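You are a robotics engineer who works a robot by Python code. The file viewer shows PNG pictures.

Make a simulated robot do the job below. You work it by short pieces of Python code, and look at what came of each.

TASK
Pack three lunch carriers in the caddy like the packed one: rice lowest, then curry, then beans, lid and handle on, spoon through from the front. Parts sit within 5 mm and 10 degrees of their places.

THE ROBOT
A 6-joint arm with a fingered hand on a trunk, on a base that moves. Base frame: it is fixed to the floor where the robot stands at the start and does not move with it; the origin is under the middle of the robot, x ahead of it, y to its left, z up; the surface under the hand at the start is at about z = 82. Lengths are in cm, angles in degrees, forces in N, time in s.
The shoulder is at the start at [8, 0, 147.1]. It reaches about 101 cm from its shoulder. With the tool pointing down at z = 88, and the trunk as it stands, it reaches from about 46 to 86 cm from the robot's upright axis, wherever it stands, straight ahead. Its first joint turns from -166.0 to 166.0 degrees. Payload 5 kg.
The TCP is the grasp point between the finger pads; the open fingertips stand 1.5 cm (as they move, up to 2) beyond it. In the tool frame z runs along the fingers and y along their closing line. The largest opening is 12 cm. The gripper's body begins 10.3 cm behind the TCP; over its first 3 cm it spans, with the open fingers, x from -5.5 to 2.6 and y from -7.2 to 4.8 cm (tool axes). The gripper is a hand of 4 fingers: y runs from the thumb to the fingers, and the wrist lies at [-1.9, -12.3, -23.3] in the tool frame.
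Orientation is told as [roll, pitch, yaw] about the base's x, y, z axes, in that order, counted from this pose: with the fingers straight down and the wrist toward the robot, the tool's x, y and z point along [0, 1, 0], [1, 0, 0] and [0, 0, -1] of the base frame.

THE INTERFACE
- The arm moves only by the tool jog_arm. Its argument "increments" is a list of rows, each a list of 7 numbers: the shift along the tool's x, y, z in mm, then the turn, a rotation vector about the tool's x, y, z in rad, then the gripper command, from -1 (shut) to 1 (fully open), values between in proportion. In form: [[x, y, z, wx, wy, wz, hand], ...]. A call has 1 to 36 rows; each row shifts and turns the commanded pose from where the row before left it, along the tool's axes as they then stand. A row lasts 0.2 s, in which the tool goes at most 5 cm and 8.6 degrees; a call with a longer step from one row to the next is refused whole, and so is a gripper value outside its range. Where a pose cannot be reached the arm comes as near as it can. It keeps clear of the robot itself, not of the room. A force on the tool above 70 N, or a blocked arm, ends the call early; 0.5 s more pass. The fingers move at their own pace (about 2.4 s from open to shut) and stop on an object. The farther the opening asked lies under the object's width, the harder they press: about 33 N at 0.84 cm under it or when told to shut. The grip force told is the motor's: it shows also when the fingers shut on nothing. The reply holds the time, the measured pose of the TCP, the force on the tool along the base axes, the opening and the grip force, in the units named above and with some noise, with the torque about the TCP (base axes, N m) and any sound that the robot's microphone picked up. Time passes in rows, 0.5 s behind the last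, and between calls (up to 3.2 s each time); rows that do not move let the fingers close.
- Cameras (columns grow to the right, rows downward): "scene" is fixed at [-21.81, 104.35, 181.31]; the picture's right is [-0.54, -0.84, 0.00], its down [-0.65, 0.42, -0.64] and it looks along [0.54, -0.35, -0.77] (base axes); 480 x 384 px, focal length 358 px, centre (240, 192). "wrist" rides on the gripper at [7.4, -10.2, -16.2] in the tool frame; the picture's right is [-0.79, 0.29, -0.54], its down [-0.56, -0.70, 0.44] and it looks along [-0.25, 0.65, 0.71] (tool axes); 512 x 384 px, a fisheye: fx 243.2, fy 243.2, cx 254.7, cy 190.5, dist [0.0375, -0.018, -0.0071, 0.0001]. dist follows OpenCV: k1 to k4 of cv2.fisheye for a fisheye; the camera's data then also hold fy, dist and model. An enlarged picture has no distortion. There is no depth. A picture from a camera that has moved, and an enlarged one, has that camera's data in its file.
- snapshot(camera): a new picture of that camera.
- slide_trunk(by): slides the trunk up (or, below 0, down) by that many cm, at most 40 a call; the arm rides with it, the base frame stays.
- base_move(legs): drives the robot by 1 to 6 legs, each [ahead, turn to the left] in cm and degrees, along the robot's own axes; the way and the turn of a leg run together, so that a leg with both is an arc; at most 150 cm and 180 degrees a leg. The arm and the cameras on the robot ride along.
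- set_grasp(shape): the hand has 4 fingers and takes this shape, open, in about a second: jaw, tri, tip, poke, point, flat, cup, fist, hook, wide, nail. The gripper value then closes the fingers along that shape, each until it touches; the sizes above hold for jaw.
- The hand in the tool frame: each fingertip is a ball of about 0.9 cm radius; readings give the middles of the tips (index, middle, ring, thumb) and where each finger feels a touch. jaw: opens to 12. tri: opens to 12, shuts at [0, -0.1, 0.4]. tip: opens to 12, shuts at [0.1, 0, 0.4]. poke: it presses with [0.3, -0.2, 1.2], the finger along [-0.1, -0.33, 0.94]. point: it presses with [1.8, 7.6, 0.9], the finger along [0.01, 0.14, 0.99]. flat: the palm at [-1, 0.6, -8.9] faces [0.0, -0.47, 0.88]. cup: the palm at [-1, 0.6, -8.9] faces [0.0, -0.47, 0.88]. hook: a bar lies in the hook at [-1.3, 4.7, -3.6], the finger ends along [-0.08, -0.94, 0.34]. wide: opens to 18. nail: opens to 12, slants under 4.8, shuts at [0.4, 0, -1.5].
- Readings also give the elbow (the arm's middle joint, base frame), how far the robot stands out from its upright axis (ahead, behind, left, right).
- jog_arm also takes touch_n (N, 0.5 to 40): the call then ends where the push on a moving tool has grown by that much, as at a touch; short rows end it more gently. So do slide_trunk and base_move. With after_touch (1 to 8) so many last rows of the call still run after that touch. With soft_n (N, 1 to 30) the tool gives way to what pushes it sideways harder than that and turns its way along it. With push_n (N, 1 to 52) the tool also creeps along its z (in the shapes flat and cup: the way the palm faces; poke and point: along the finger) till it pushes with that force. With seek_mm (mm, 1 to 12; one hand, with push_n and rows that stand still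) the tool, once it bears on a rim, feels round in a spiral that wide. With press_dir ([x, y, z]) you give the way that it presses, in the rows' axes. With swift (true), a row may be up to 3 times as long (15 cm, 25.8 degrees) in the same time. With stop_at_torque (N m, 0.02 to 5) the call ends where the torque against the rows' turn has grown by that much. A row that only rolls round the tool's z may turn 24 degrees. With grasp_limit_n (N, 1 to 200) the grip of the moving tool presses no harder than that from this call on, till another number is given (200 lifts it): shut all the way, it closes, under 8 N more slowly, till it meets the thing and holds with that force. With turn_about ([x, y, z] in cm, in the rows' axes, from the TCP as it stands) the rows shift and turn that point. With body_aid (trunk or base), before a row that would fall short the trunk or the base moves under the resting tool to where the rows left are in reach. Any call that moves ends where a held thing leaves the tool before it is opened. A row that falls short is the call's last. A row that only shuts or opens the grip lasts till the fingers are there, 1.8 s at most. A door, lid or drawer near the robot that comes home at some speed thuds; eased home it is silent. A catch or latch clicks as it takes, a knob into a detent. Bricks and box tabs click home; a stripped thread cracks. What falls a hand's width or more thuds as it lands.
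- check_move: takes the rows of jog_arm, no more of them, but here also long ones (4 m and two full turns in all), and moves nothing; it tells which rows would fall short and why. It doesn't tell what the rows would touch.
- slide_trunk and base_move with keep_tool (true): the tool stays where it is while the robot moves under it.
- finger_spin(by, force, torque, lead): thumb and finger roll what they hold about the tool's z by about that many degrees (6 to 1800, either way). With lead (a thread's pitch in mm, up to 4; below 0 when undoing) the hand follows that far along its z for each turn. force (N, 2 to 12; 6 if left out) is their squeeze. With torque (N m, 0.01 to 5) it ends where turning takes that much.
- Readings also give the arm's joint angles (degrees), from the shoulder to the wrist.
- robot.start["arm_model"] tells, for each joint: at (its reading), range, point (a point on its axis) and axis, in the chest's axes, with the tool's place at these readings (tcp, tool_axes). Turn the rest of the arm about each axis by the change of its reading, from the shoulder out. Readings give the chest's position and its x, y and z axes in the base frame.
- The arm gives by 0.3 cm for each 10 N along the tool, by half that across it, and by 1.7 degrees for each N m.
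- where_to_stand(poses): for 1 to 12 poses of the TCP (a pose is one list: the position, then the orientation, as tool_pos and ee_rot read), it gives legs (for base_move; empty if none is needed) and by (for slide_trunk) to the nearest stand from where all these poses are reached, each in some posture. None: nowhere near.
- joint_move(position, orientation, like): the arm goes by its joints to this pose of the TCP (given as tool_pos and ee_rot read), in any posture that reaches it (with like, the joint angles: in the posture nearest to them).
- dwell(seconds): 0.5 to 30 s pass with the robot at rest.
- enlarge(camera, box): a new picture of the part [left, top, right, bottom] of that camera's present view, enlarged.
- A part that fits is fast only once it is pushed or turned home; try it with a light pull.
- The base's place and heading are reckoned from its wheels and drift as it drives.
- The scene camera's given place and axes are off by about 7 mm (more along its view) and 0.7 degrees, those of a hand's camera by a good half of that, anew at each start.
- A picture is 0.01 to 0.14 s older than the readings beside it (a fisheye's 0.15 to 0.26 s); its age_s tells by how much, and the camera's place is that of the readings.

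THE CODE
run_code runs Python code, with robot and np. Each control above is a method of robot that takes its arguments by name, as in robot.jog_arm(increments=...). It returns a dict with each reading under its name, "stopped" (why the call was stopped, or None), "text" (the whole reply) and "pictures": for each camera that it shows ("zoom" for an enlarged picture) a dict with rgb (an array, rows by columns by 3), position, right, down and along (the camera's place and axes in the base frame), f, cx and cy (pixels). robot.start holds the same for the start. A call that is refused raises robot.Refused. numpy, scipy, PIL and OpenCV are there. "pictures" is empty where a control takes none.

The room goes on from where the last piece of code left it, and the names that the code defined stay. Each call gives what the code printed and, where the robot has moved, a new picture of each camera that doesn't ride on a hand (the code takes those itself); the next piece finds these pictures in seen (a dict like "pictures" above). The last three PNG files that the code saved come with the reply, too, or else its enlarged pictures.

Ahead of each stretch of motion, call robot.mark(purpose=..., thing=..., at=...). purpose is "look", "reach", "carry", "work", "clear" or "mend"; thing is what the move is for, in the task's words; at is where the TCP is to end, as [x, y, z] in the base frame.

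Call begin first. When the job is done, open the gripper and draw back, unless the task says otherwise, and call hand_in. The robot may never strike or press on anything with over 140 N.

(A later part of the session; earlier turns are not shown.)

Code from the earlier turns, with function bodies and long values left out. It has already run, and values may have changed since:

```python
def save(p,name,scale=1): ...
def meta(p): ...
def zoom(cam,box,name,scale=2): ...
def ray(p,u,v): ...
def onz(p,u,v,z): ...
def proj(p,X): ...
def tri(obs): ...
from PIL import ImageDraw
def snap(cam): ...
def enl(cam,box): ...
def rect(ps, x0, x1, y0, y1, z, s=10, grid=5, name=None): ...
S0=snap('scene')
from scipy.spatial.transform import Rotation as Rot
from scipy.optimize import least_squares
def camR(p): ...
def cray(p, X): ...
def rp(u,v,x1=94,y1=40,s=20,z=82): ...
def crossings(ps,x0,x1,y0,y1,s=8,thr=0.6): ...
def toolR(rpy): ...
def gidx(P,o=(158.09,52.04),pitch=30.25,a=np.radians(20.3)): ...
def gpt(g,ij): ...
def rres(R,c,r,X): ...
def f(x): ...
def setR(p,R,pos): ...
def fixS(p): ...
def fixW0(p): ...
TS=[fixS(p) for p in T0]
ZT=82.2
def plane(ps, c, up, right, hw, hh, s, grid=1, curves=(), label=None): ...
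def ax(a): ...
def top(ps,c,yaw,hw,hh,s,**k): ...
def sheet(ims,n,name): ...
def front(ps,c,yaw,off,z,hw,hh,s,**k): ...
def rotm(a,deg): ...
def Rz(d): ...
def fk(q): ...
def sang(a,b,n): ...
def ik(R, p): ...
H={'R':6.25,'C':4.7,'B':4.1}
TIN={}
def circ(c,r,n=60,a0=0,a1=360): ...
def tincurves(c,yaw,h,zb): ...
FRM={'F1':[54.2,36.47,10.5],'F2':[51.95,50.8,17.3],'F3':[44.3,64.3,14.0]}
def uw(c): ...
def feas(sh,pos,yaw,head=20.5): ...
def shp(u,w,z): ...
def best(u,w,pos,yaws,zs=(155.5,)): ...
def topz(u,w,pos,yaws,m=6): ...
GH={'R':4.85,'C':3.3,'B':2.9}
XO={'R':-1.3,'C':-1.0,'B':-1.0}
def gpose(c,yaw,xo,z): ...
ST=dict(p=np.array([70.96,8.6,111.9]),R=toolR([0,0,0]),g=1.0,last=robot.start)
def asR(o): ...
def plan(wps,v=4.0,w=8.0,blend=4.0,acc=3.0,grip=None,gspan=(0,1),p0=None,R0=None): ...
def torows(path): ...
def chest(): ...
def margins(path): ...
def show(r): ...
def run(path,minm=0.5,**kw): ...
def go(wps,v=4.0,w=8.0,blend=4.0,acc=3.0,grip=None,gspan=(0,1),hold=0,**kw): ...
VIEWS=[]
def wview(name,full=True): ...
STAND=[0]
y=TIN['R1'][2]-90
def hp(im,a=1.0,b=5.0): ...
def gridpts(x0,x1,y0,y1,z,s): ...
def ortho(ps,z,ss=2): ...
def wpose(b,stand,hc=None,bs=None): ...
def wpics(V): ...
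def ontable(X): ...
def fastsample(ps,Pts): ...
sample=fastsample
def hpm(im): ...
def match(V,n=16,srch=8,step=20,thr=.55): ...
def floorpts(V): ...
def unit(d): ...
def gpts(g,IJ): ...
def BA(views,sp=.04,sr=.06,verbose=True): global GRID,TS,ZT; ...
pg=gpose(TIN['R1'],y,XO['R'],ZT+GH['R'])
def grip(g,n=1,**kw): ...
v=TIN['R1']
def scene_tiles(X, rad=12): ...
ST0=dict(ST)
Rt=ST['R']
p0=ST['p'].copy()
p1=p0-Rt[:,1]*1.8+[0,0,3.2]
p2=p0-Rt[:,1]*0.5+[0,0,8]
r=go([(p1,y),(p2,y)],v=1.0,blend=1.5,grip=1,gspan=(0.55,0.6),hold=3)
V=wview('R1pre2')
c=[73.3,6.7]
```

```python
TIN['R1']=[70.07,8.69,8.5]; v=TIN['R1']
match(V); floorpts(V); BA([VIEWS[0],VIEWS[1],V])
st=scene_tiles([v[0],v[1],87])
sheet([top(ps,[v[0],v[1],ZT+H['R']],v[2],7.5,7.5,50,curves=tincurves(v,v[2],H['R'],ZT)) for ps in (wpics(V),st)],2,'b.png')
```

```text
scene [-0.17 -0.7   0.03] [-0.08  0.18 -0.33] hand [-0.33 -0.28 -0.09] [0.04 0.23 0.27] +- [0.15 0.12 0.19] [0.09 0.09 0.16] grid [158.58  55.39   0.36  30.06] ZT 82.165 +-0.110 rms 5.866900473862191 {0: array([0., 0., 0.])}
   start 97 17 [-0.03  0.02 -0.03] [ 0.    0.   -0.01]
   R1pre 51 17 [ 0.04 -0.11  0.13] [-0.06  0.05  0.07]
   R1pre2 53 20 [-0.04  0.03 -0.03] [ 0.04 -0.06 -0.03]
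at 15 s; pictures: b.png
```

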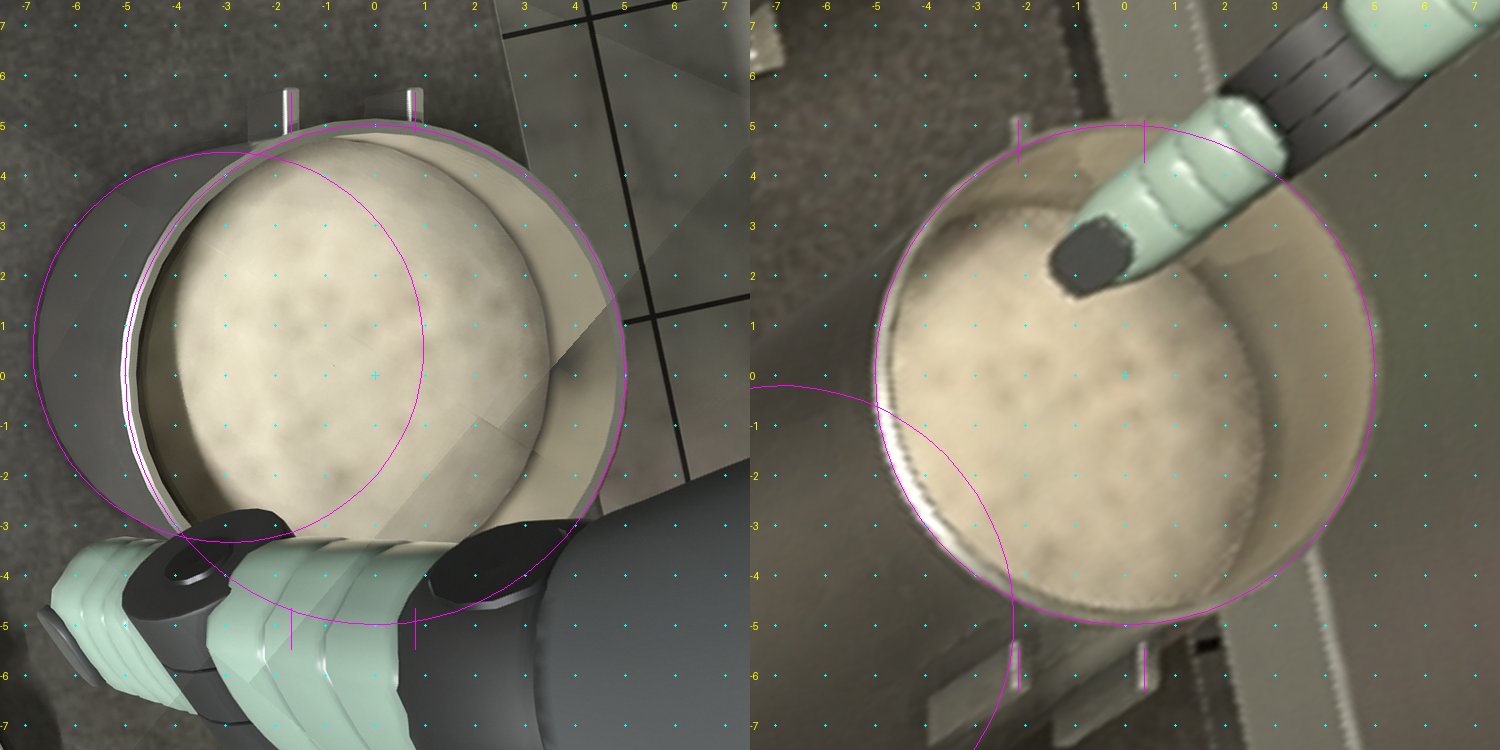

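```python
TIN['R1']=[70.14,8.70,8.5]; v=TIN['R1']; y=v[2]-90
pg=gpose(v,y,XO['R'],ZT+GH['R'])
robot.mark(purpose='reach',thing='rice tin',at=[float(a) for a in pg])
r=go([(pg+[0,0,4.3],y,1.0),(pg,y)],v=1.5,touch_n=4)
def local(ps,X,rad=14):
    return ps
def wnear(name,X,rad=9):
    # wrist view: whole picture and enlarged tiles near X only
    b=snap('wrist'); t=[]; uv=proj(b,np.array(X)+np.array([[i,j,k] for i in(-rad,0,rad) for j in(-rad,0,rad) for k in(-2,2)]))
    for v in range(0,384,64):
        for u in range(0,512,64):
            if u+64>uv[:,0].min() and u<uv[:,0].max() and v+64>uv[:,1].min() and v<uv[:,1].max() and np.hypot(u+32-255,v+32-190)<265:
                t.append(enl('wrist',[max(u-2,0),max(v-2,0),min(u+66,512),min(v+66,384)]))
    return dict(name=name,base=b,tiles=t,read=ST['last'],stand=STAND[0],p=ST['p'].copy(),R=ST['R'].copy())
V=wview('R1low')
sheet([top(ps,[v[0],v[1],ZT+H['R']],v[2],7.5,7.5,50,curves=tincurves(v,v[2],H['R'],ZT)) for ps in (wpics(V),scene_tiles([v[0],v[1],87]))],2,'b.png')
```

```text
t 19.0 pos [71.38, 8.88, 87.1] rot [-0.1, 0.1, -81.2] err [-0.05 -0.01  0.08] [0.08 0.11 0.3 ] F [0.4, -0.2, 0.1] M [-0.01, 0.03, -0.01] w 11.43 gf 0.0 z_ch 147.0  
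    {"joints allow a turn about the tool's z of": [10.0, -170.0]}
at 19 s; pictures: scene, b.png
```

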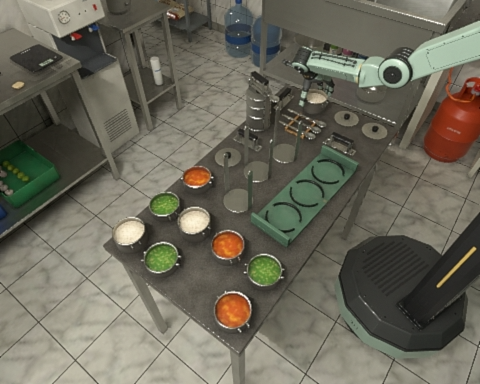

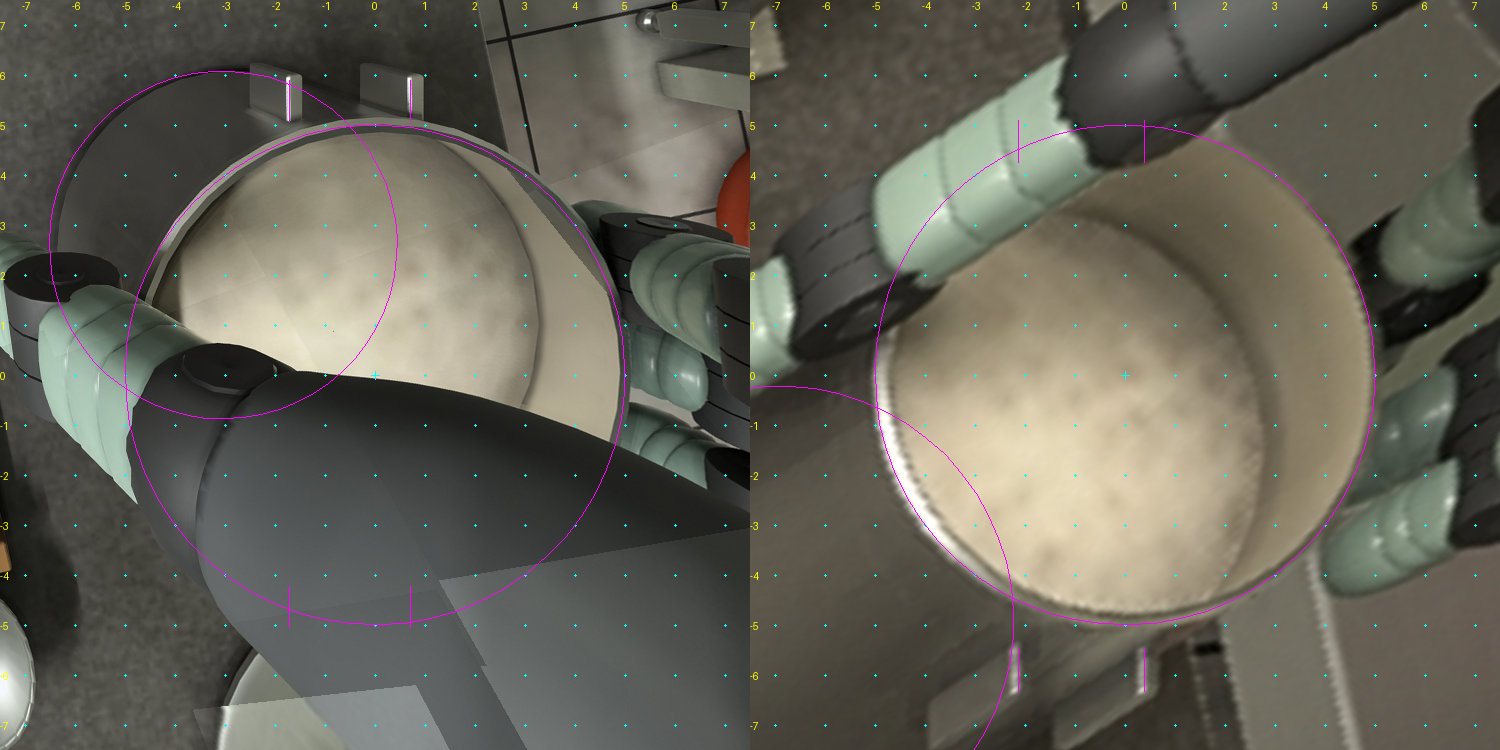

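```python
r=grip(-1,1,grasp_limit_n=20); print(r['fingertips'])
V=wview('R1held'); save(V['base'],'a.png',2)
sheet([top(ps,[v[0],v[1],ZT+H['R']],v[2],7.5,7.5,50,curves=tincurves(v,v[2],H['R'],ZT)) for ps in (wpics(V),scene_tiles([v[0],v[1],87]))],2,'b.png')
```

```text
t 20.1 pos [71.38, 8.85, 87.11] rot [-0.1, 0.1, -81.3] err [-0.05 -0.04  0.09] [0.08 0.11 0.2 ] F [-0.1, -1.4, 0.4] M [0.04, -0.04, 0.04] w 10.1 gf 10.4 z_ch 147.0  
    {'mean force': [0.05, -0.16, -0.05], 'touch': [None, [-1.28, 4.9, 0.42], None, [-0.2, -4.98, 0.3]], "joints allow a turn about the tool's z of": [10.0, -170.0]}
[[0.72, 6.39, 0.49], [-1.4, 5.63, 0.5], [-3.5, 5.68, -0.04], [0.02, -5.83, 0.33]]
at 20 s; pictures: scene, a.png, b.png
```

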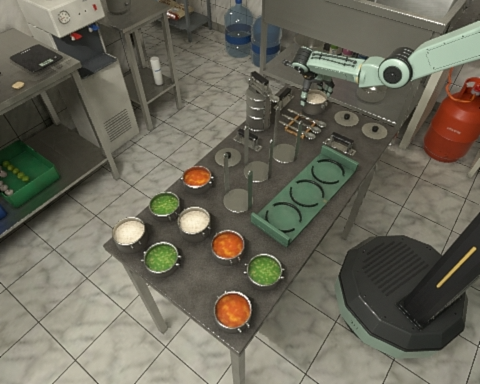

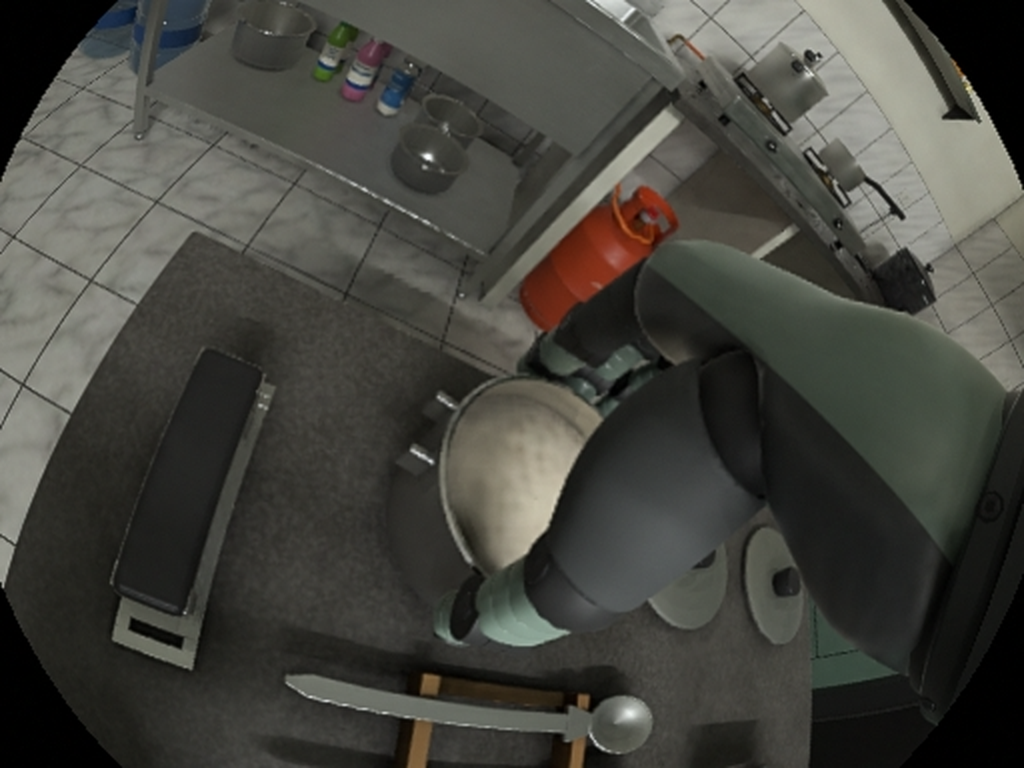

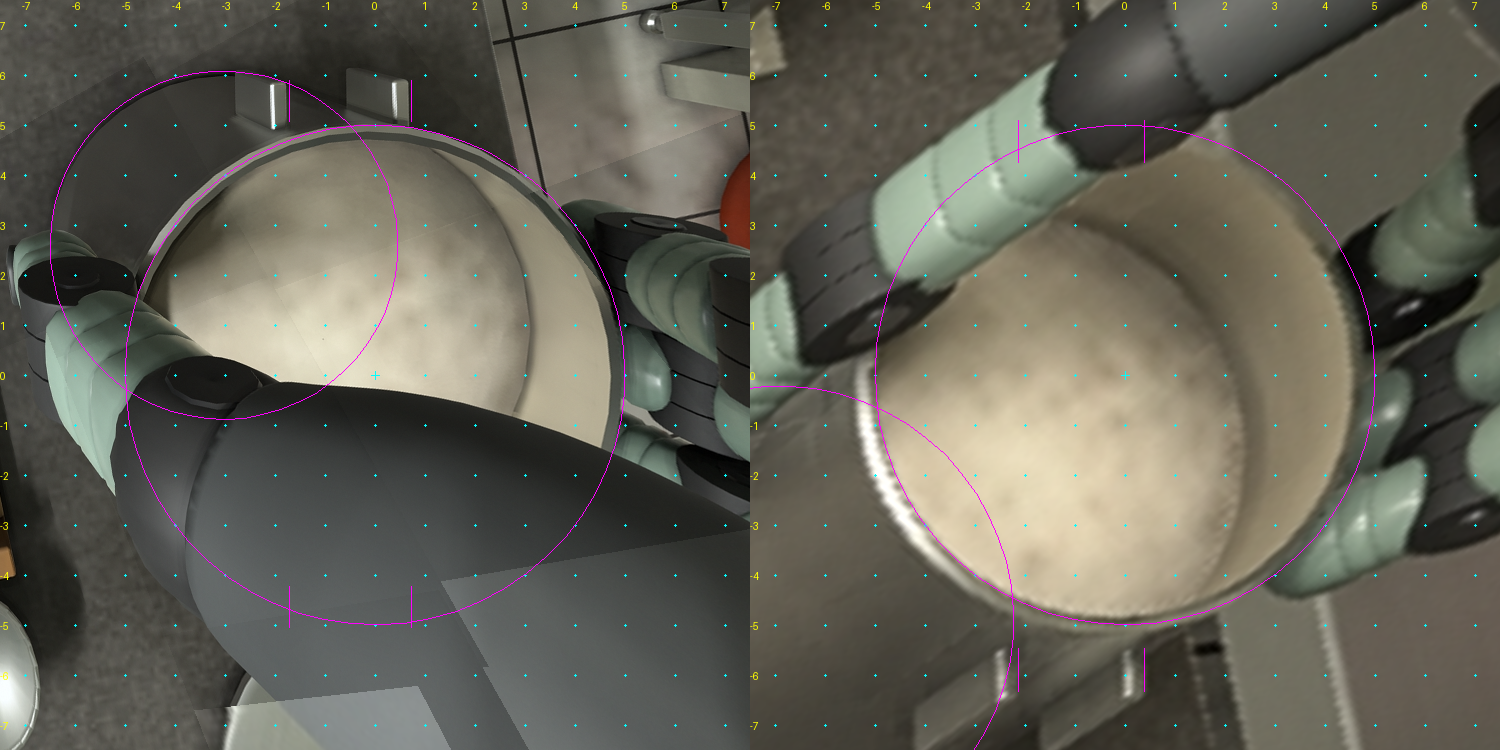

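```python
r=grip(-1,3); print(r['fingertips'])
```

```text
t 20.8 pos [71.37, 8.91, 87.13] rot [-0.1, 0.2, -81.3] err [-0.06  0.02  0.11] [0.18 0.13 0.2 ] F [0.1, 0.1, -0.3] M [0.06, 0.01, -0.02] w 10.01 gf 20.4 z_ch 147.0  
    {'mean force': [-0.21, 0.47, 0.24], 'touch': [[0.73, 4.55, -1.39], [-1.3, 5.17, 0.38], None, [-0.11, -4.63, 0.39]], "joints allow a turn about the tool's z of": [10.0, -170.0]}
[[0.84, 5.88, 0.67], [-1.38, 5.8, 0.56], [-3.44, 5.67, -0.06], [0.16, -5.38, 0.36]]
at 21 s; pictures: scene
```

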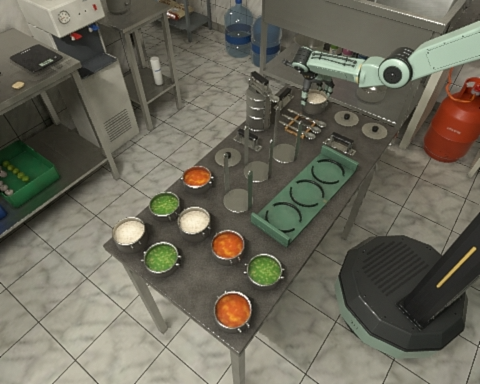

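```python
fr=FRM['F1']; yf=fr[2]+90
ph=gpose(fr,yf,-1.3,107.6)
robot.mark(purpose='carry',thing='rice tin',at=[float(a) for a in gpose(fr,yf,-1.3,87.4)])
path=plan([(pg+[0,0,7],y+6,3),([64,15,105],5,6),([54.5,27,107.8],80,4),(ph,yf)],v=3.5,w=8)
m,el=margins(path); print(len(path),np.round(m),el[:,2].min())
r=run(path); print(r['fingertips'])
V=wview('R1hover'); save(V['base'],'a.png',2)
zk=zoom('scene',[240,60,340,140],'zk.png')
```

```text
28 [21. 22. 18. 16. 17. 19. 20. 21. 22. 23. 24. 24. 24. 23. 22. 21. 20. 18. 17. 15. 13. 10.  8.  7.  6.  6.  6.  6.] 109.4885130112835
t 27.0 pos [53.01, 36.18, 107.56] rot [0.2, -0.1, 100.3] err [ 0.09 -0.05 -0.04] [ 0.06  0.21 -0.2 ] F [-0.6, 0.3, -4.0] M [-0.04, 0.04, -0.01] w 9.81 gf 19.8 z_ch 147.0  
    {'touch': [[0.53, 4.72, -1.38], [-1.27, 5.3, 0.49], None, [-0.07, -4.55, 0.43]], "joints allow a turn about the tool's z of": [130.0, -10.0]}
[[0.68, 5.85, 0.72], [-1.38, 5.95, 0.52], [-3.44, 5.67, -0.06], [0.05, -5.28, 0.42]]
at 27 s; pictures: scene, a.png, zk.png
```

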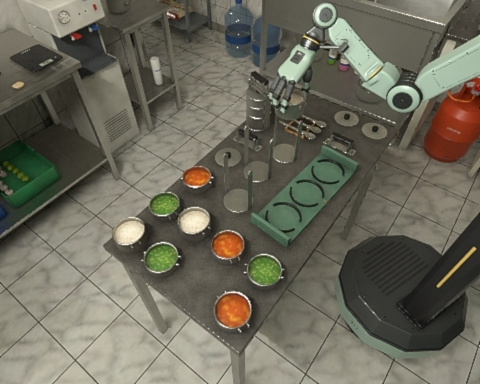

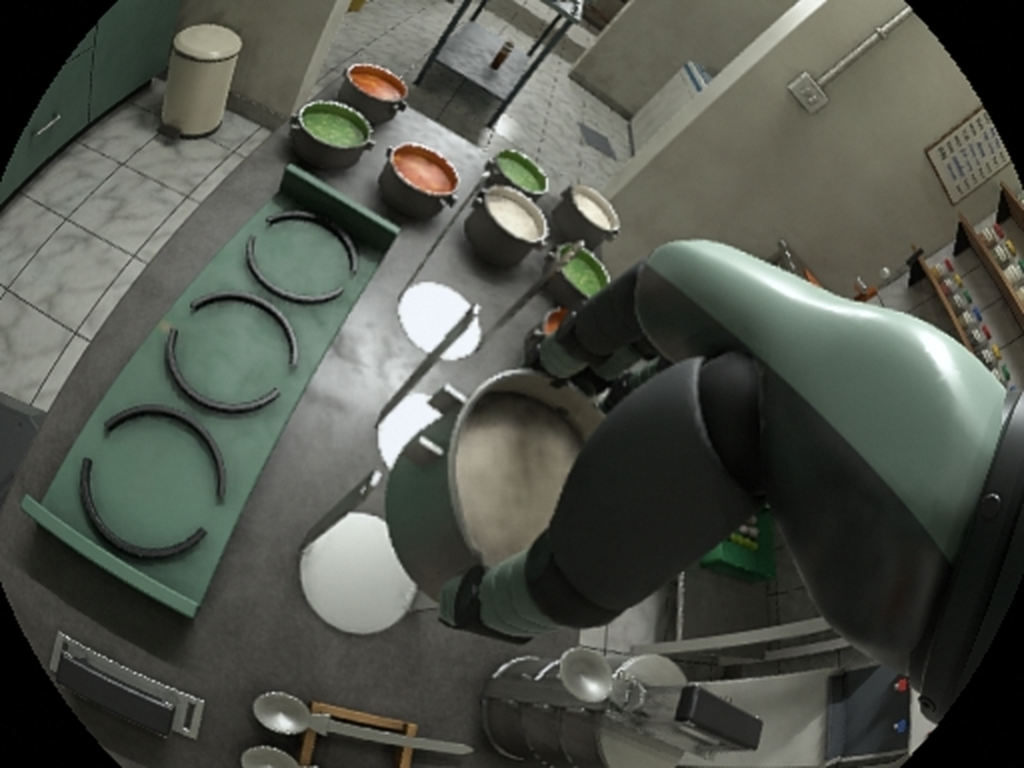

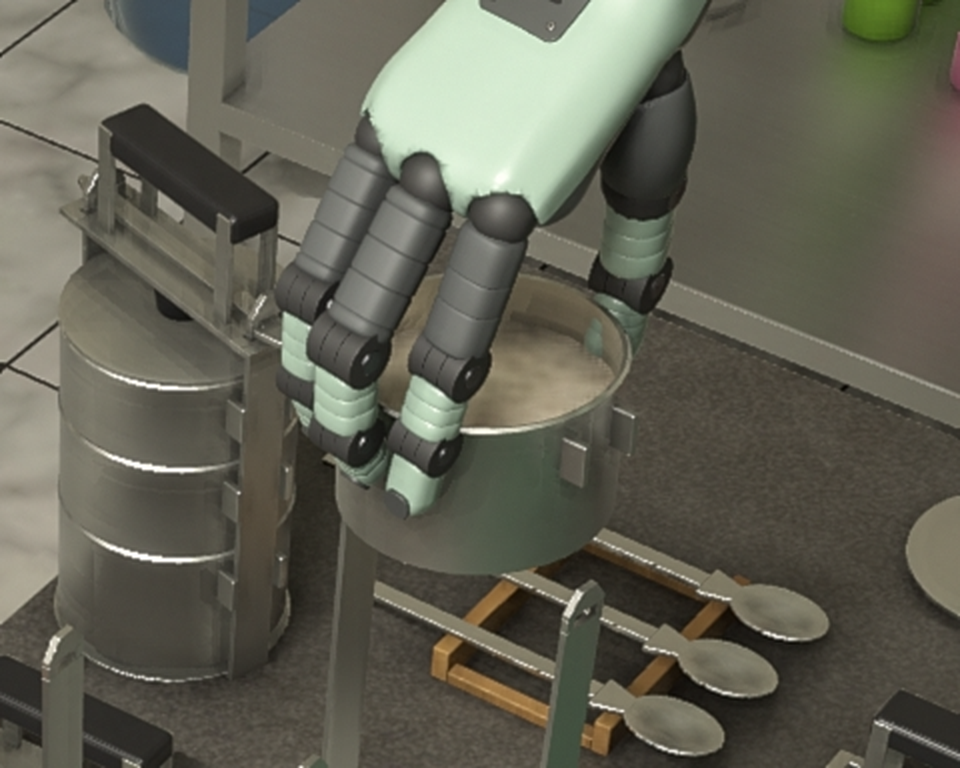

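```python
from scipy.ndimage import gaussian_filter1d
# edge models: arrays of point, tangent, two face normals (edge seen if a face looks at the camera), kind (1: only as outline)
def seg(a,b,n1,n2,step=.25,trim=.08,kind=0):
    a=np.array(a,float);b=np.array(b,float);L=np.linalg.norm(b-a);n=max(int(L/step),2);t=np.linspace(trim,L-trim,n)[:,None]/L
    return np.hstack([a+(b-a)*t,np.tile(np.r_[(b-a)/L,n1,n2,kind],(n,1))])
def ring(r,z,nr,nz,n=90,kind=0,c=(0,0),ry=None):
    a=np.linspace(0,2*np.pi,n,endpoint=False);o=0*a;ry=ry or r
    rad=unit(np.stack([np.cos(a)/r,np.sin(a)/ry,o],-1))
    return np.hstack([np.stack([c[0]+r*np.cos(a),c[1]+ry*np.sin(a),o+z],-1),unit(np.stack([-r*np.sin(a),ry*np.cos(a),o],-1)),rad*nr,np.stack([o,o,o+nz],-1),(o+kind)[:,None]])
def prism(poly,axis,lo,hi,step=.25,skip=(),kind=1):
    # poly: CCW 2D polygon in the two other axes (cyclic order)
    i,j=(axis+1)%3,(axis+2)%3; out=[]; n=len(poly)
    def P3(p,h): v=np.zeros(3);v[i],v[j],v[axis]=p[0],p[1],h;return v
    e=np.zeros(3);e[axis]=1; N=[]
    for k in range(n):
        d=np.array(poly[(k+1)%n],float)-poly[k]; N.append(unit(P3((d[1],-d[0]),0)))
    for k in range(n):
        a,b=poly[k],poly[(k+1)%n]
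        if k not in skip:
            out.append(seg(P3(a,lo),P3(b,lo),N[k],-e,step,kind=kind)); out.append(seg(P3(a,hi),P3(b,hi),N[k],e,step,kind=kind))
        if k not in skip and (k-1)%n not in skip: out.append(seg(P3(a,lo),P3(a,hi),N[k-1],N[k],step,kind=kind))
    return np.vstack(out)
DIM=dict(ro=5.04,ri=4.78,lt=.75,lh=1.6,lr=5.75,ly=1.275,lw=.15,ui=5.2,uo=5.5,uw=.975,uh=19.05,uc=18.3,ut=.4,br=5.2,bz=.35)
def m_tin(h,D=DIM):
    out=[ring(D['ro'],h,1,1,kind=1),ring(D['ri'],h,-1,1,kind=1),ring(D['ro'],0,1,-1,kind=1)]
    for sx in(1,-1):
        for sy in(1,-1):
            y0,y1=sy*D['ly']-D['lw'],sy*D['ly']+D['lw']; x0,x1=sorted([sx*5.0,sx*D['lr']])
            out.append(prism([(x0,y0),(x1,y0),(x1,y1),(x0,y1)],2,h-D['lt']-D['lh'],h-D['lt'],.12,skip=(3,) if sx>0 else (1,)))
    return np.vstack(out)
def m_frame(D=DIM,z0=0):
    out=[ring(D['br'],D['bz'],1,1,kind=1),ring(D['br'],0,1,-1,kind=1)] if z0==0 else []
    w,t=D['uw'],D['ut']; poly=[(-w,z0),(w,z0),(w,D['uc']),(t,D['uh']),(-t,D['uh']),(-w,D['uc'])]
    for lo,hi in((D['ui'],D['uo']),(-D['uo'],-D['ui'])): out.append(prism(poly,0,lo,hi,.25,skip=(0,)))
    return np.vstack(out)
def poseR(q): return Rot.from_rotvec(np.radians([q[4],q[5],0])).as_matrix()@Rz(q[3]) if len(q)>4 else Rz(q[3])
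def place(M,q):
    R=poseR(q); return np.hstack([M[:,:3]@R.T+q[:3],M[:,3:6]@R.T,M[:,6:9]@R.T,M[:,9:12]@R.T,M[:,12:]])
def hitcyl(X,o,q,r,z0,z1):
    R=poseR(q); a=(X-q[:3])@R; b=(o-np.array(q[:3]))@R; d=unit(b-a); t=np.arange(.12,25,.12)
    Pp=a[:,None]+d[:,None]*t[None,:,None]; return ((np.hypot(Pp[...,0],Pp[...,1])<r)&(Pp[...,2]>z0)&(Pp[...,2]<z1)).any(1)
def hitcap(X,o,a,b,r):
    d=unit(o-X); t=np.arange(.1,25,.25); Pp=X[:,None]+d[:,None]*t[None,:,None]-a; ab=b-a; s=np.clip(Pp@ab/(ab@ab),0,1)
    return (np.linalg.norm(Pp-s[...,None]*ab,axis=-1)<r).any(1)
def handcaps(r=None):
    r=r or ST['last']; R=toolR(r['ee_rot']); p=np.array(r['tool_pos']); F=np.array(r['fingertips']); caps=[]
    for i,kn in enumerate(([1.3,3.6,-8.6],[-1.3,3.8,-9],[-3.9,3.4,-9])):
        mid=(F[i]+kn)/2+[0,1.2+.22*(6.9-F[i][1]),0]; caps+= [(F[i],mid,1.25),(mid,np.array(kn),1.4)]
    mid=np.array([0,-5.2+.12*(F[3][1]+6.9),-5.3]); caps+=[(F[3],mid,1.35),(mid,np.array([0,-3,-10.]),2.1),(np.array([.5,2,-10.]),np.array([-1,-6,-15.]),2.6),(np.array([-3.3,2,-10.]),np.array([-3,-6,-15.]),2.6)]
    return [(R@a+p,R@b+p,rr) for a,b,rr in caps]
def visible(E,o,occ):
    d=o-E[:,:3]; a=(d*E[:,6:9]).sum(1)>0; b=(d*E[:,9:12]).sum(1)>0
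    ok=np.where(E[:,12]>0,a^b,a|b); idx=np.nonzero(ok)[0]
    for oc in occ:
        h=hitcyl(E[idx,:3],o,*oc) if len(oc)==4 else hitcap(E[idx,:3],o,*oc); idx=idx[~h]
    return idx
def findedges(ps,E,dl,sig):
    o=ps[0]['position']; X=E[:,:3];T=E[:,3:6]; n=unit(np.cross(X-o,T)); t=np.arange(-dl-.1,dl+.1001,.01)
    Pp=X[:,None,None]+n[:,None,None]*t[None,:,None,None]+T[:,None,None]*np.array([-.06,0,.06])[None,None,:,None]
    I=sample(ps,Pp); okk=I.max(-1).min((1,2))>0; I=np.sqrt(I.mean(2)+10)
    G=np.linalg.norm(gaussian_filter1d(I,sig/.01,axis=1,order=1),axis=-1)*sig/.01
    Wt=np.minimum(G,.6)**.5*np.exp(-.5*(t/dl*1.3)**2); pk=np.zeros_like(G,bool); pk[:,1:-1]=(G[:,1:-1]>=G[:,2:])&(G[:,1:-1]>G[:,:-2]); pk&=(np.abs(t)<=dl)&(G>.12)
    k=np.argmax(Wt*pk,1); okk&=pk[np.arange(len(k)),k]
    Y=X+n*t[k][:,None]; nn=unit(np.cross(Y-o,T)); return okk,Y,nn
def fit(items,x0,prior,dls=(.35,.2,.12,.08),verbose=True):
    # items: (pictures, function x -> placed edges, function x -> occluders, weight)
    x=np.array(x0,float); x0=x.copy(); prior=np.array(prior,float)
    for dl in dls:
        obs=[]
        for ps,fn,oc,wt in items:
            E=fn(x); idx=visible(E,ps[0]['position'],oc(x)); far=np.linalg.norm(ps[0]['position']-E[0,:3])>70
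            if not len(idx): continue
            ok,Y,nn=findedges(ps,E[idx],dl,.04 if far else .022); obs.append((fn,idx[ok],Y[ok],nn[ok],wt))
        def f(x): return np.concatenate([((fn(x)[idx,:3]-Y)*nn).sum(1)*wt/(dl*.25) for fn,idx,Y,nn,wt in obs]+[(x-x0)/prior])
        s=least_squares(f,x,loss='cauchy',x_scale=prior); x=s.x
    if verbose:
        k=0;txt=''
        for o in obs: e=s.fun[k:k+len(o[1])]*dl*.25/o[4]; k+=len(o[1]); txt+=' n=%d med=%.3f;'%(len(e),np.median(np.abs(e)) if len(e) else 0)
        print('fit',np.round(x,2).tolist(),txt)
    return x
def look(ps,X,half,px=600,edges=(),occ=(),label=None):
    o=ps[0]['position']; X=np.array(X,float); d=unit(X-o); r=unit(np.cross(d,[0,0,1])); up=np.cross(r,d); s=px/2/half
    im=plane(ps,X,up,r,half,half,s,grid=0,label=label); dr=ImageDraw.Draw(im)
    for E,col in zip(edges,[(255,0,255),(0,255,255),(255,255,0),(255,80,0)]):
        E=E[visible(E,o,occ)]
        Q=o+(E[:,:3]-o)*(((X-o)@d)/((E[:,:3]-o)@d))[:,None]-X
        for q in Q: u,v=(q@r+half)*s,(half-q@up)*s; dr.rectangle([u-.5,v-.5,u+.5,v+.5],fill=col)
    return im
match(V); floorpts(V); Vlow=VIEWS[-3]; match(Vlow); floorpts(Vlow)
CAL=[VIEWS[0],VIEWS[1],VIEWS[3],Vlow,V]; print([a['name'] for a in CAL]); BA(CAL)
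st_raw=scene_tiles([54.2,36.5,97],14)
Mt=m_tin(H['R']); Mf=m_frame(); hc_=handcaps()
q0=[54.3,36.9,102.75,10.5,0,0]
its=lambda M,oc:[(ps,lambda x:place(M,x),oc,w) for ps,w in((wpics(V),1),(st_raw,.7))]
qt=fit(its(Mt,lambda x:hc_+[(x,4.9,.05,H['R']-.05)]),q0,[.5,.5,.3,4,3,3],dls=(.5,.35,.2,.12,.08))
qf=fit([(ps,lambda x:place(Mf,x),lambda x:[],w) for ps,w in((wpics(V),1),(TS,.7),(wpics(VIEWS[0]),1))],[54.2,36.47,ZT,10.5],[.3,.3,.1,2])
oc=hc_+[(qt,4.9,.05,H['R']-.05)]
sheet([look(ps,qt[:3]+[0,0,2],8.5,900,[place(Mt,qt),place(Mf,qf)],oc) for ps in(wpics(V),st_raw)],2,'a.png')
```

```text
['start', 'R1pre', 'R1pre2', 'R1low', 'R1hover']
scene [-0.16 -0.72 -0.01] [-0.02 -0.07 -0.51] hand [-0.31 -0.28 -0.15] [-0.01  0.34  0.35] +- [0.09 0.08 0.12] [0.03 0.04 0.14] grid [158.52  55.3    0.36  30.04] ZT 82.053 +-0.101 rms 5.300269836285002 {0: array([0., 0., 0.])}
   start 97 17 [ 0.01  0.02 -0.03] [-0.02 -0.09 -0.07]
   R1pre 51 17 [ 0.06 -0.14  0.12] [-0.01  0.03  0.02]
   R1pre2 53 20 [-0.02 -0.   -0.04] [ 0.09 -0.09 -0.08]
   R1low 60 14 [0.04 0.03 0.09] [0.01 0.04 0.05]
   R1hover 141 9 [ 0.05 -0.05 -0.07] [-0.01  0.03  0.02]
fit [54.23, 36.85, 102.71, 10.72, 0.79, 0.89]  n=98 med=0.019; n=101 med=0.030;
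fit [54.28, 36.31, 82.1, 10.56]  n=266 med=0.009; n=333 med=0.012; n=97 med=0.040;
at 27 s; pictures: a.png
```

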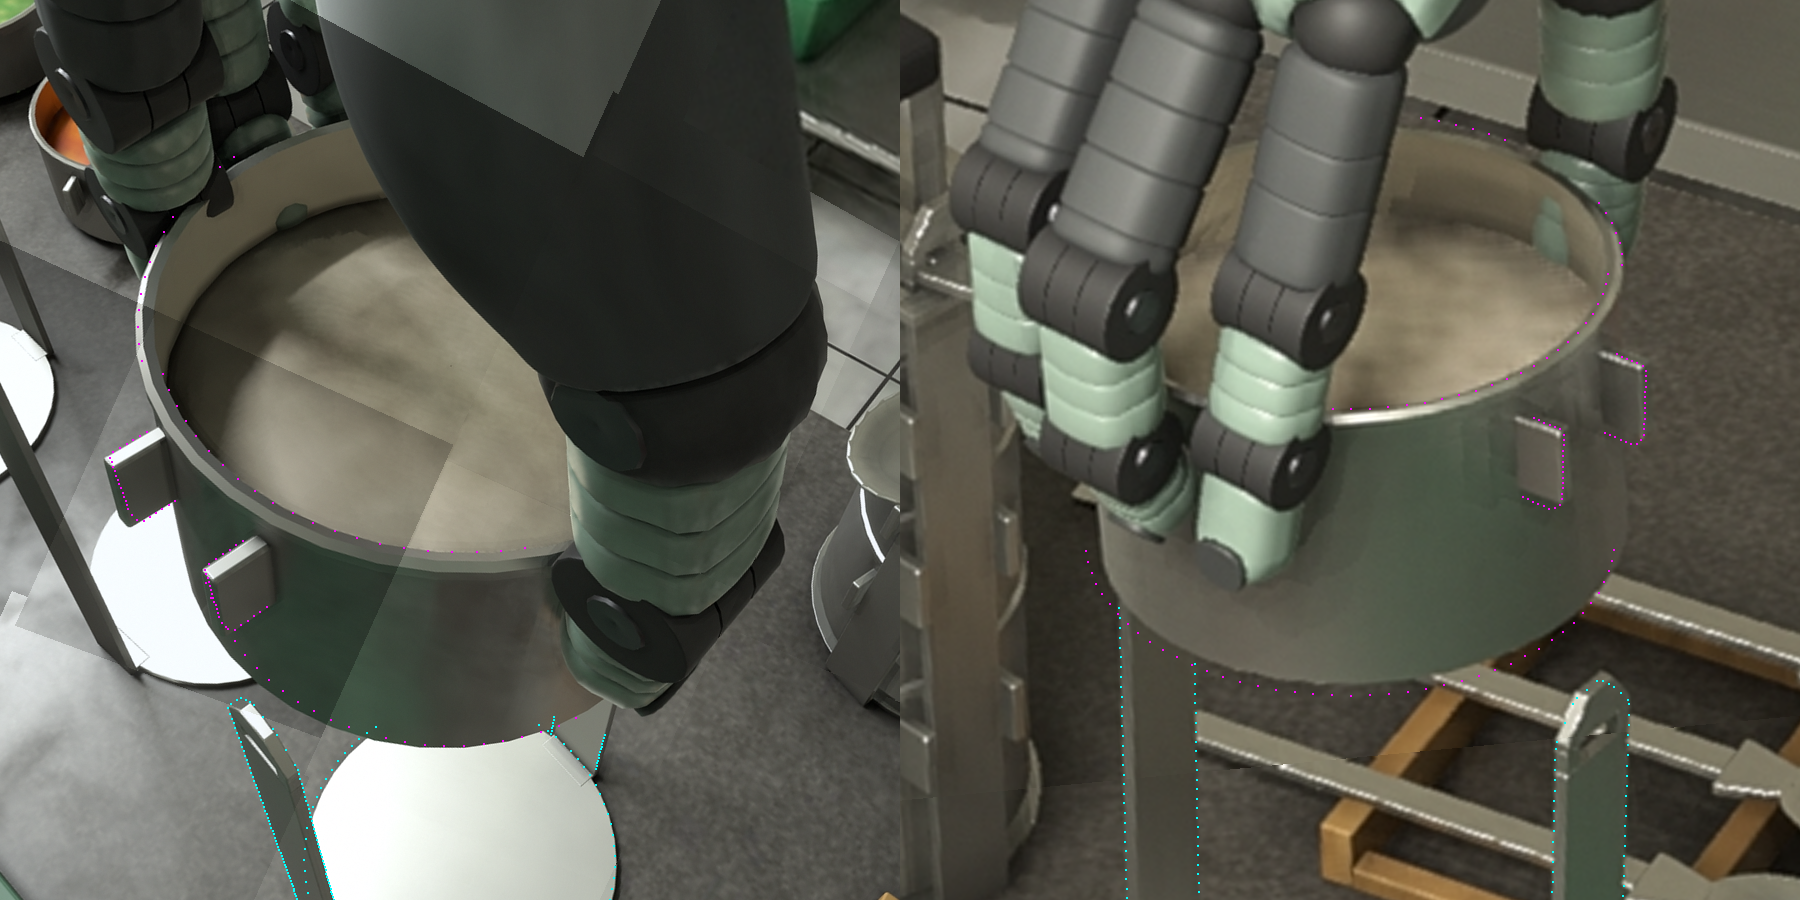

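```python
def wpics(V):
    R,p=wpose(V['base'],V['stand'])
    if 'e' in V: R=Rot.from_rotvec(V['e'][:3]).as_matrix()@R; p=p+V['e'][3:]
    return [setR(q,R,p) for q in [V['base']]+V['tiles']]
def Dx(x,names,k): 
    D=dict(DIM); D.update(dict(zip(names,x[k:]))); return D
names=['ro','ri','lt','lh','lr','ly','lw']
def mt_fixed(h,D):
    out=[ring(D['ro'],h,1,1,kind=1),ring(D['ri'],h,-1,1,kind=1),ring(D['ro'],0,1,-1,kind=1)]
    base=m_tin(6.3)[270:]; b=base.copy()
    b[:,0]=np.sign(base[:,0])*(5+(np.abs(base[:,0])-5)/(DIM['lr']-5)*(D['lr']-5))
    b[:,1]=np.sign(base[:,1])*(D['ly']+(np.abs(base[:,1])-DIM['ly'])/DIM['lw']*D['lw'])
    b[:,2]=h-D['lt']-(6.3-DIM['lt']-base[:,2])/DIM['lh']*D['lh']
    return np.vstack(out+[b])
def fnA(x): return place(mt_fixed(x[6],Dx(x,names,7)),np.array([x[0],x[1],ZT,x[2]]))
def fnB(x): return place(mt_fixed(x[6],Dx(x,names,7)),np.array([x[3],x[4],ZT,x[5]]))
ocA=lambda V:(lambda x:[(np.array([x[0],x[1],ZT,0]),4.9,.05,x[6]-.05)]+(handcaps(V['read']) if V else []))
ocB=lambda V:(lambda x:[(np.array([x[3],x[4],ZT,0]),4.9,.05,x[6]-.05)]+(handcaps(V['read']) if V else []))
x=fit([(wpics(VIEWS[0]),fnA,ocA(VIEWS[0]),1),(wpics(VIEWS[1]),fnA,ocA(VIEWS[1]),1),(TS,fnA,ocA(None),.7),(wpics(VIEWS[3]),fnB,ocB(VIEWS[3]),1),(wpics(Vlow),fnB,ocB(Vlow),1)],
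      [69.93,8.5,36.7,70.2,8.6,8.5,6.35]+[DIM[n] for n in names],[.2,.2,1,.2,.2,1,.1]+[.05]*7,dls=(.2,.15,.1,.08))
sheet([look(ps,[x[3*i],x[3*i+1],ZT+3.5],7.5,620,[fn(x)],oc(x)) for ps,fn,oc,i in((wpics(VIEWS[0]),fnA,ocA(None),0),(wpics(VIEWS[1]),fnA,ocA(None),0),(TS,fnA,ocA(None),0),(wpics(VIEWS[3]),fnB,ocB(None),1),(wpics(Vlow),fnB,ocB(None),1))],3,'a.png')
xt=x
```

```text
fit [69.97, 8.54, 36.99, 70.21, 8.51, 8.34, 6.39, 4.96, 4.79, 0.87, 1.5, 5.79, 1.28, 0.16]  n=223 med=0.007; n=120 med=0.010; n=200 med=0.019; n=135 med=0.010; n=118 med=0.007;
at 27 s; pictures: a.png
```

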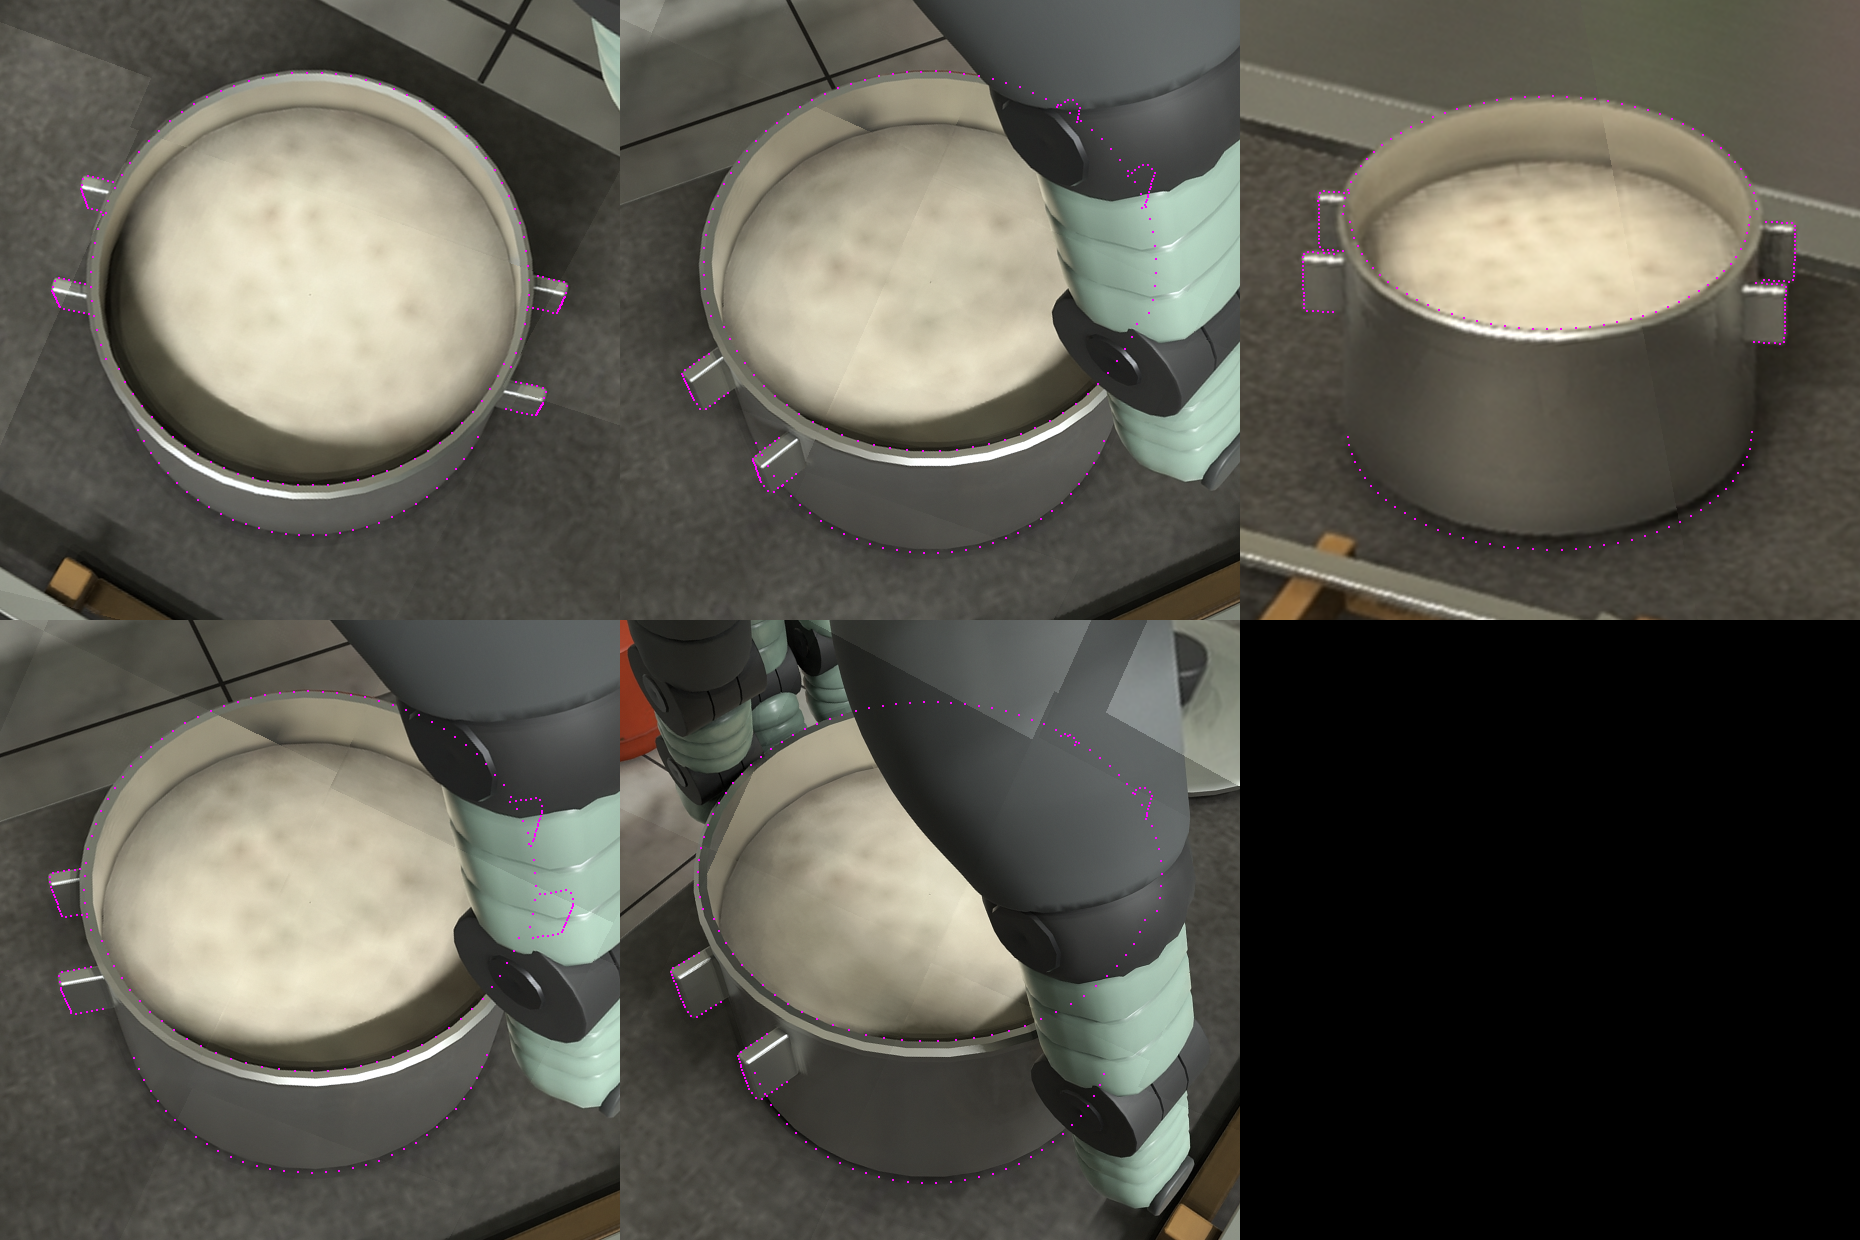

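```python
DIM.update(ro=5.0,ri=4.79,lt=.87,lh=1.5,lr=5.79,ly=1.28,lw=.155,rb=4.98,zb=.45)
def m_tin(h,D=DIM):
    out=[ring(D['ro'],h,1,1,kind=1),ring(D['ri'],h,-1,1,kind=1),ring(D['rb'],D['zb'],1,-1,kind=1)]
    for sx in(1,-1):
        for sy in(1,-1):
            y0,y1=sy*D['ly']-D['lw'],sy*D['ly']+D['lw']; x0,x1=sorted([sx*5.0,sx*D['lr']])
            out.append(prism([(x0,y0),(x1,y0),(x1,y1),(x0,y1)],2,h-D['lt']-D['lh'],h-D['lt'],.12,skip=(3,) if sx>0 else (1,)))
    return np.vstack(out)
LUG0=m_tin(6.3)[270:].copy(); DIM0=dict(DIM)
def mt_fixed(h,D):
    out=[ring(D['ro'],h,1,1,kind=1),ring(D['ri'],h,-1,1,kind=1),ring(D['rb'],D['zb'],1,-1,kind=1)]
    base=LUG0; b=base.copy()
    b[:,0]=np.sign(base[:,0])*(5+(np.abs(base[:,0])-5)/(DIM0['lr']-5)*(D['lr']-5))
    b[:,1]=np.sign(base[:,1])*(D['ly']+(np.abs(base[:,1])-DIM0['ly'])/DIM0['lw']*D['lw'])
    b[:,2]=h-D['lt']-(6.3-DIM0['lt']-base[:,2])/DIM0['lh']*D['lh']
    return np.vstack(out+[b])
names=['ro','ri','lt','lh','lr','ly','lw','rb','zb']
x=fit([(wpics(VIEWS[0]),fnA,ocA(VIEWS[0]),1),(wpics(VIEWS[1]),fnA,ocA(VIEWS[1]),1),(TS,fnA,ocA(None),.7),(wpics(VIEWS[3]),fnB,ocB(VIEWS[3]),1),(wpics(Vlow),fnB,ocB(Vlow),1)],
      list(xt[:7])+[DIM[n] for n in names],[.2,.2,1,.2,.2,1,.1]+[.05]*7+[.1,.2],dls=(.2,.15,.1,.08))
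DIM.update(dict(zip(names,x[7:]))); H['R']=x[6]; print(DIM)
m_tin=lambda h: mt_fixed(h,DIM)
Mt=m_tin(H['R']); st_=[fixS(p) for p in st_raw]
qt=fit([(ps,lambda x:place(Mt,x),lambda x:hc_+[(x,4.9,.5,H['R']-.05)],w) for ps,w in((wpics(V),1),(st_,.7))],qt,[.5,.5,.3,4,3,3],dls=(.3,.2,.12,.08))
oc=hc_+[(qt,4.9,.5,H['R']-.05)]
sheet([look(ps,qt[:3]+[0,0,2],8.5,900,[place(Mt,qt),place(Mf,qf)],oc) for ps in(wpics(V),st_)],2,'a.png')
# frame sizes
fn_=['ui','uo','uw','uh','uc','ut','br','bz']
def mf_fixed(D):
    b=Mf0.copy(); up=b[180:]; 
    b[:180,:2]*=D['br']/DIM0['br']; b[:90,2]=D['bz']
    up[:,0]=np.sign(up[:,0])*(D['ui']+(np.abs(up[:,0])-DIM0['ui'])/(DIM0['uo']-DIM0['ui'])*(D['uo']-D['ui']))
    up[:,1]=np.sign(up[:,1])*np.interp(np.abs(up[:,1]),[0,DIM0['ut'],DIM0['uw']],[0,D['ut'],D['uw']])
    up[:,2]=np.interp(up[:,2],[0,DIM0['uc'],DIM0['uh']],[0,D['uc'],D['uh']]); return b
Mf0=m_frame(DIM0)
its=[]
for i in range(3):
    fn=lambda x,i=i:place(mf_fixed(Dx(x,fn_,9)),np.array([x[3*i],x[3*i+1],ZT,x[3*i+2]]))
    its+=[(TS,fn,lambda x:[],.7),(wpics(V),fn,lambda x:oc,1)]
xf=fit(its,[54.28,36.31,10.56,52.03,50.65,17.3,44.38,64.15,14]+[DIM[n] for n in fn_],[.3,.3,2]*3+[.05,.05,.05,.15,.15,.05,.05,.1],dls=(.25,.15,.1,.08))
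```

```text
fit [69.97, 8.54, 37.0, 70.21, 8.51, 8.53, 6.32, 5.07, 4.76, 0.74, 1.54, 5.79, 1.28, 0.16, 4.99, 0.48]  n=218 med=0.007; n=124 med=0.003; n=208 med=0.017; n=140 med=0.007; n=118 med=0.005;
{'ro': np.float64(5.066620770548917), 'ri': np.float64(4.764900609449962), 'lt': np.float64(0.7387550794544612), 'lh': np.float64(1.5359885019009956), 'lr': np.float64(5.78909588242166), 'ly': np.float64(1.2823189035144813), 'lw': np.float64(0.1578320136515436), 'ui': 5.2, 'uo': 5.5, 'uw': 0.975, 'uh': 19.05, 'uc': 18.3, 'ut': 0.4, 'br': 5.2, 'bz': 0.35, 'rb': np.float64(4.994906028462695), 'zb': np.float64(0.48168303586063266)}
fit [53.87, 36.78, 102.5, 11.6, -0.33, 4.02]  n=107 med=0.005; n=118 med=0.012;
fit [54.33, 36.26, 10.17, 52.07, 50.63, 18.01, 44.34, 64.03, 13.66, 5.24, 5.52, 0.98, 19.26, 18.48, 0.42, 5.18, 0.32]  n=343 med=0.010; n=237 med=0.000; n=356 med=0.010; n=187 med=0.001; n=371 med=0.010; n=392 med=0.000;
at 27 s; pictures: a.png
```

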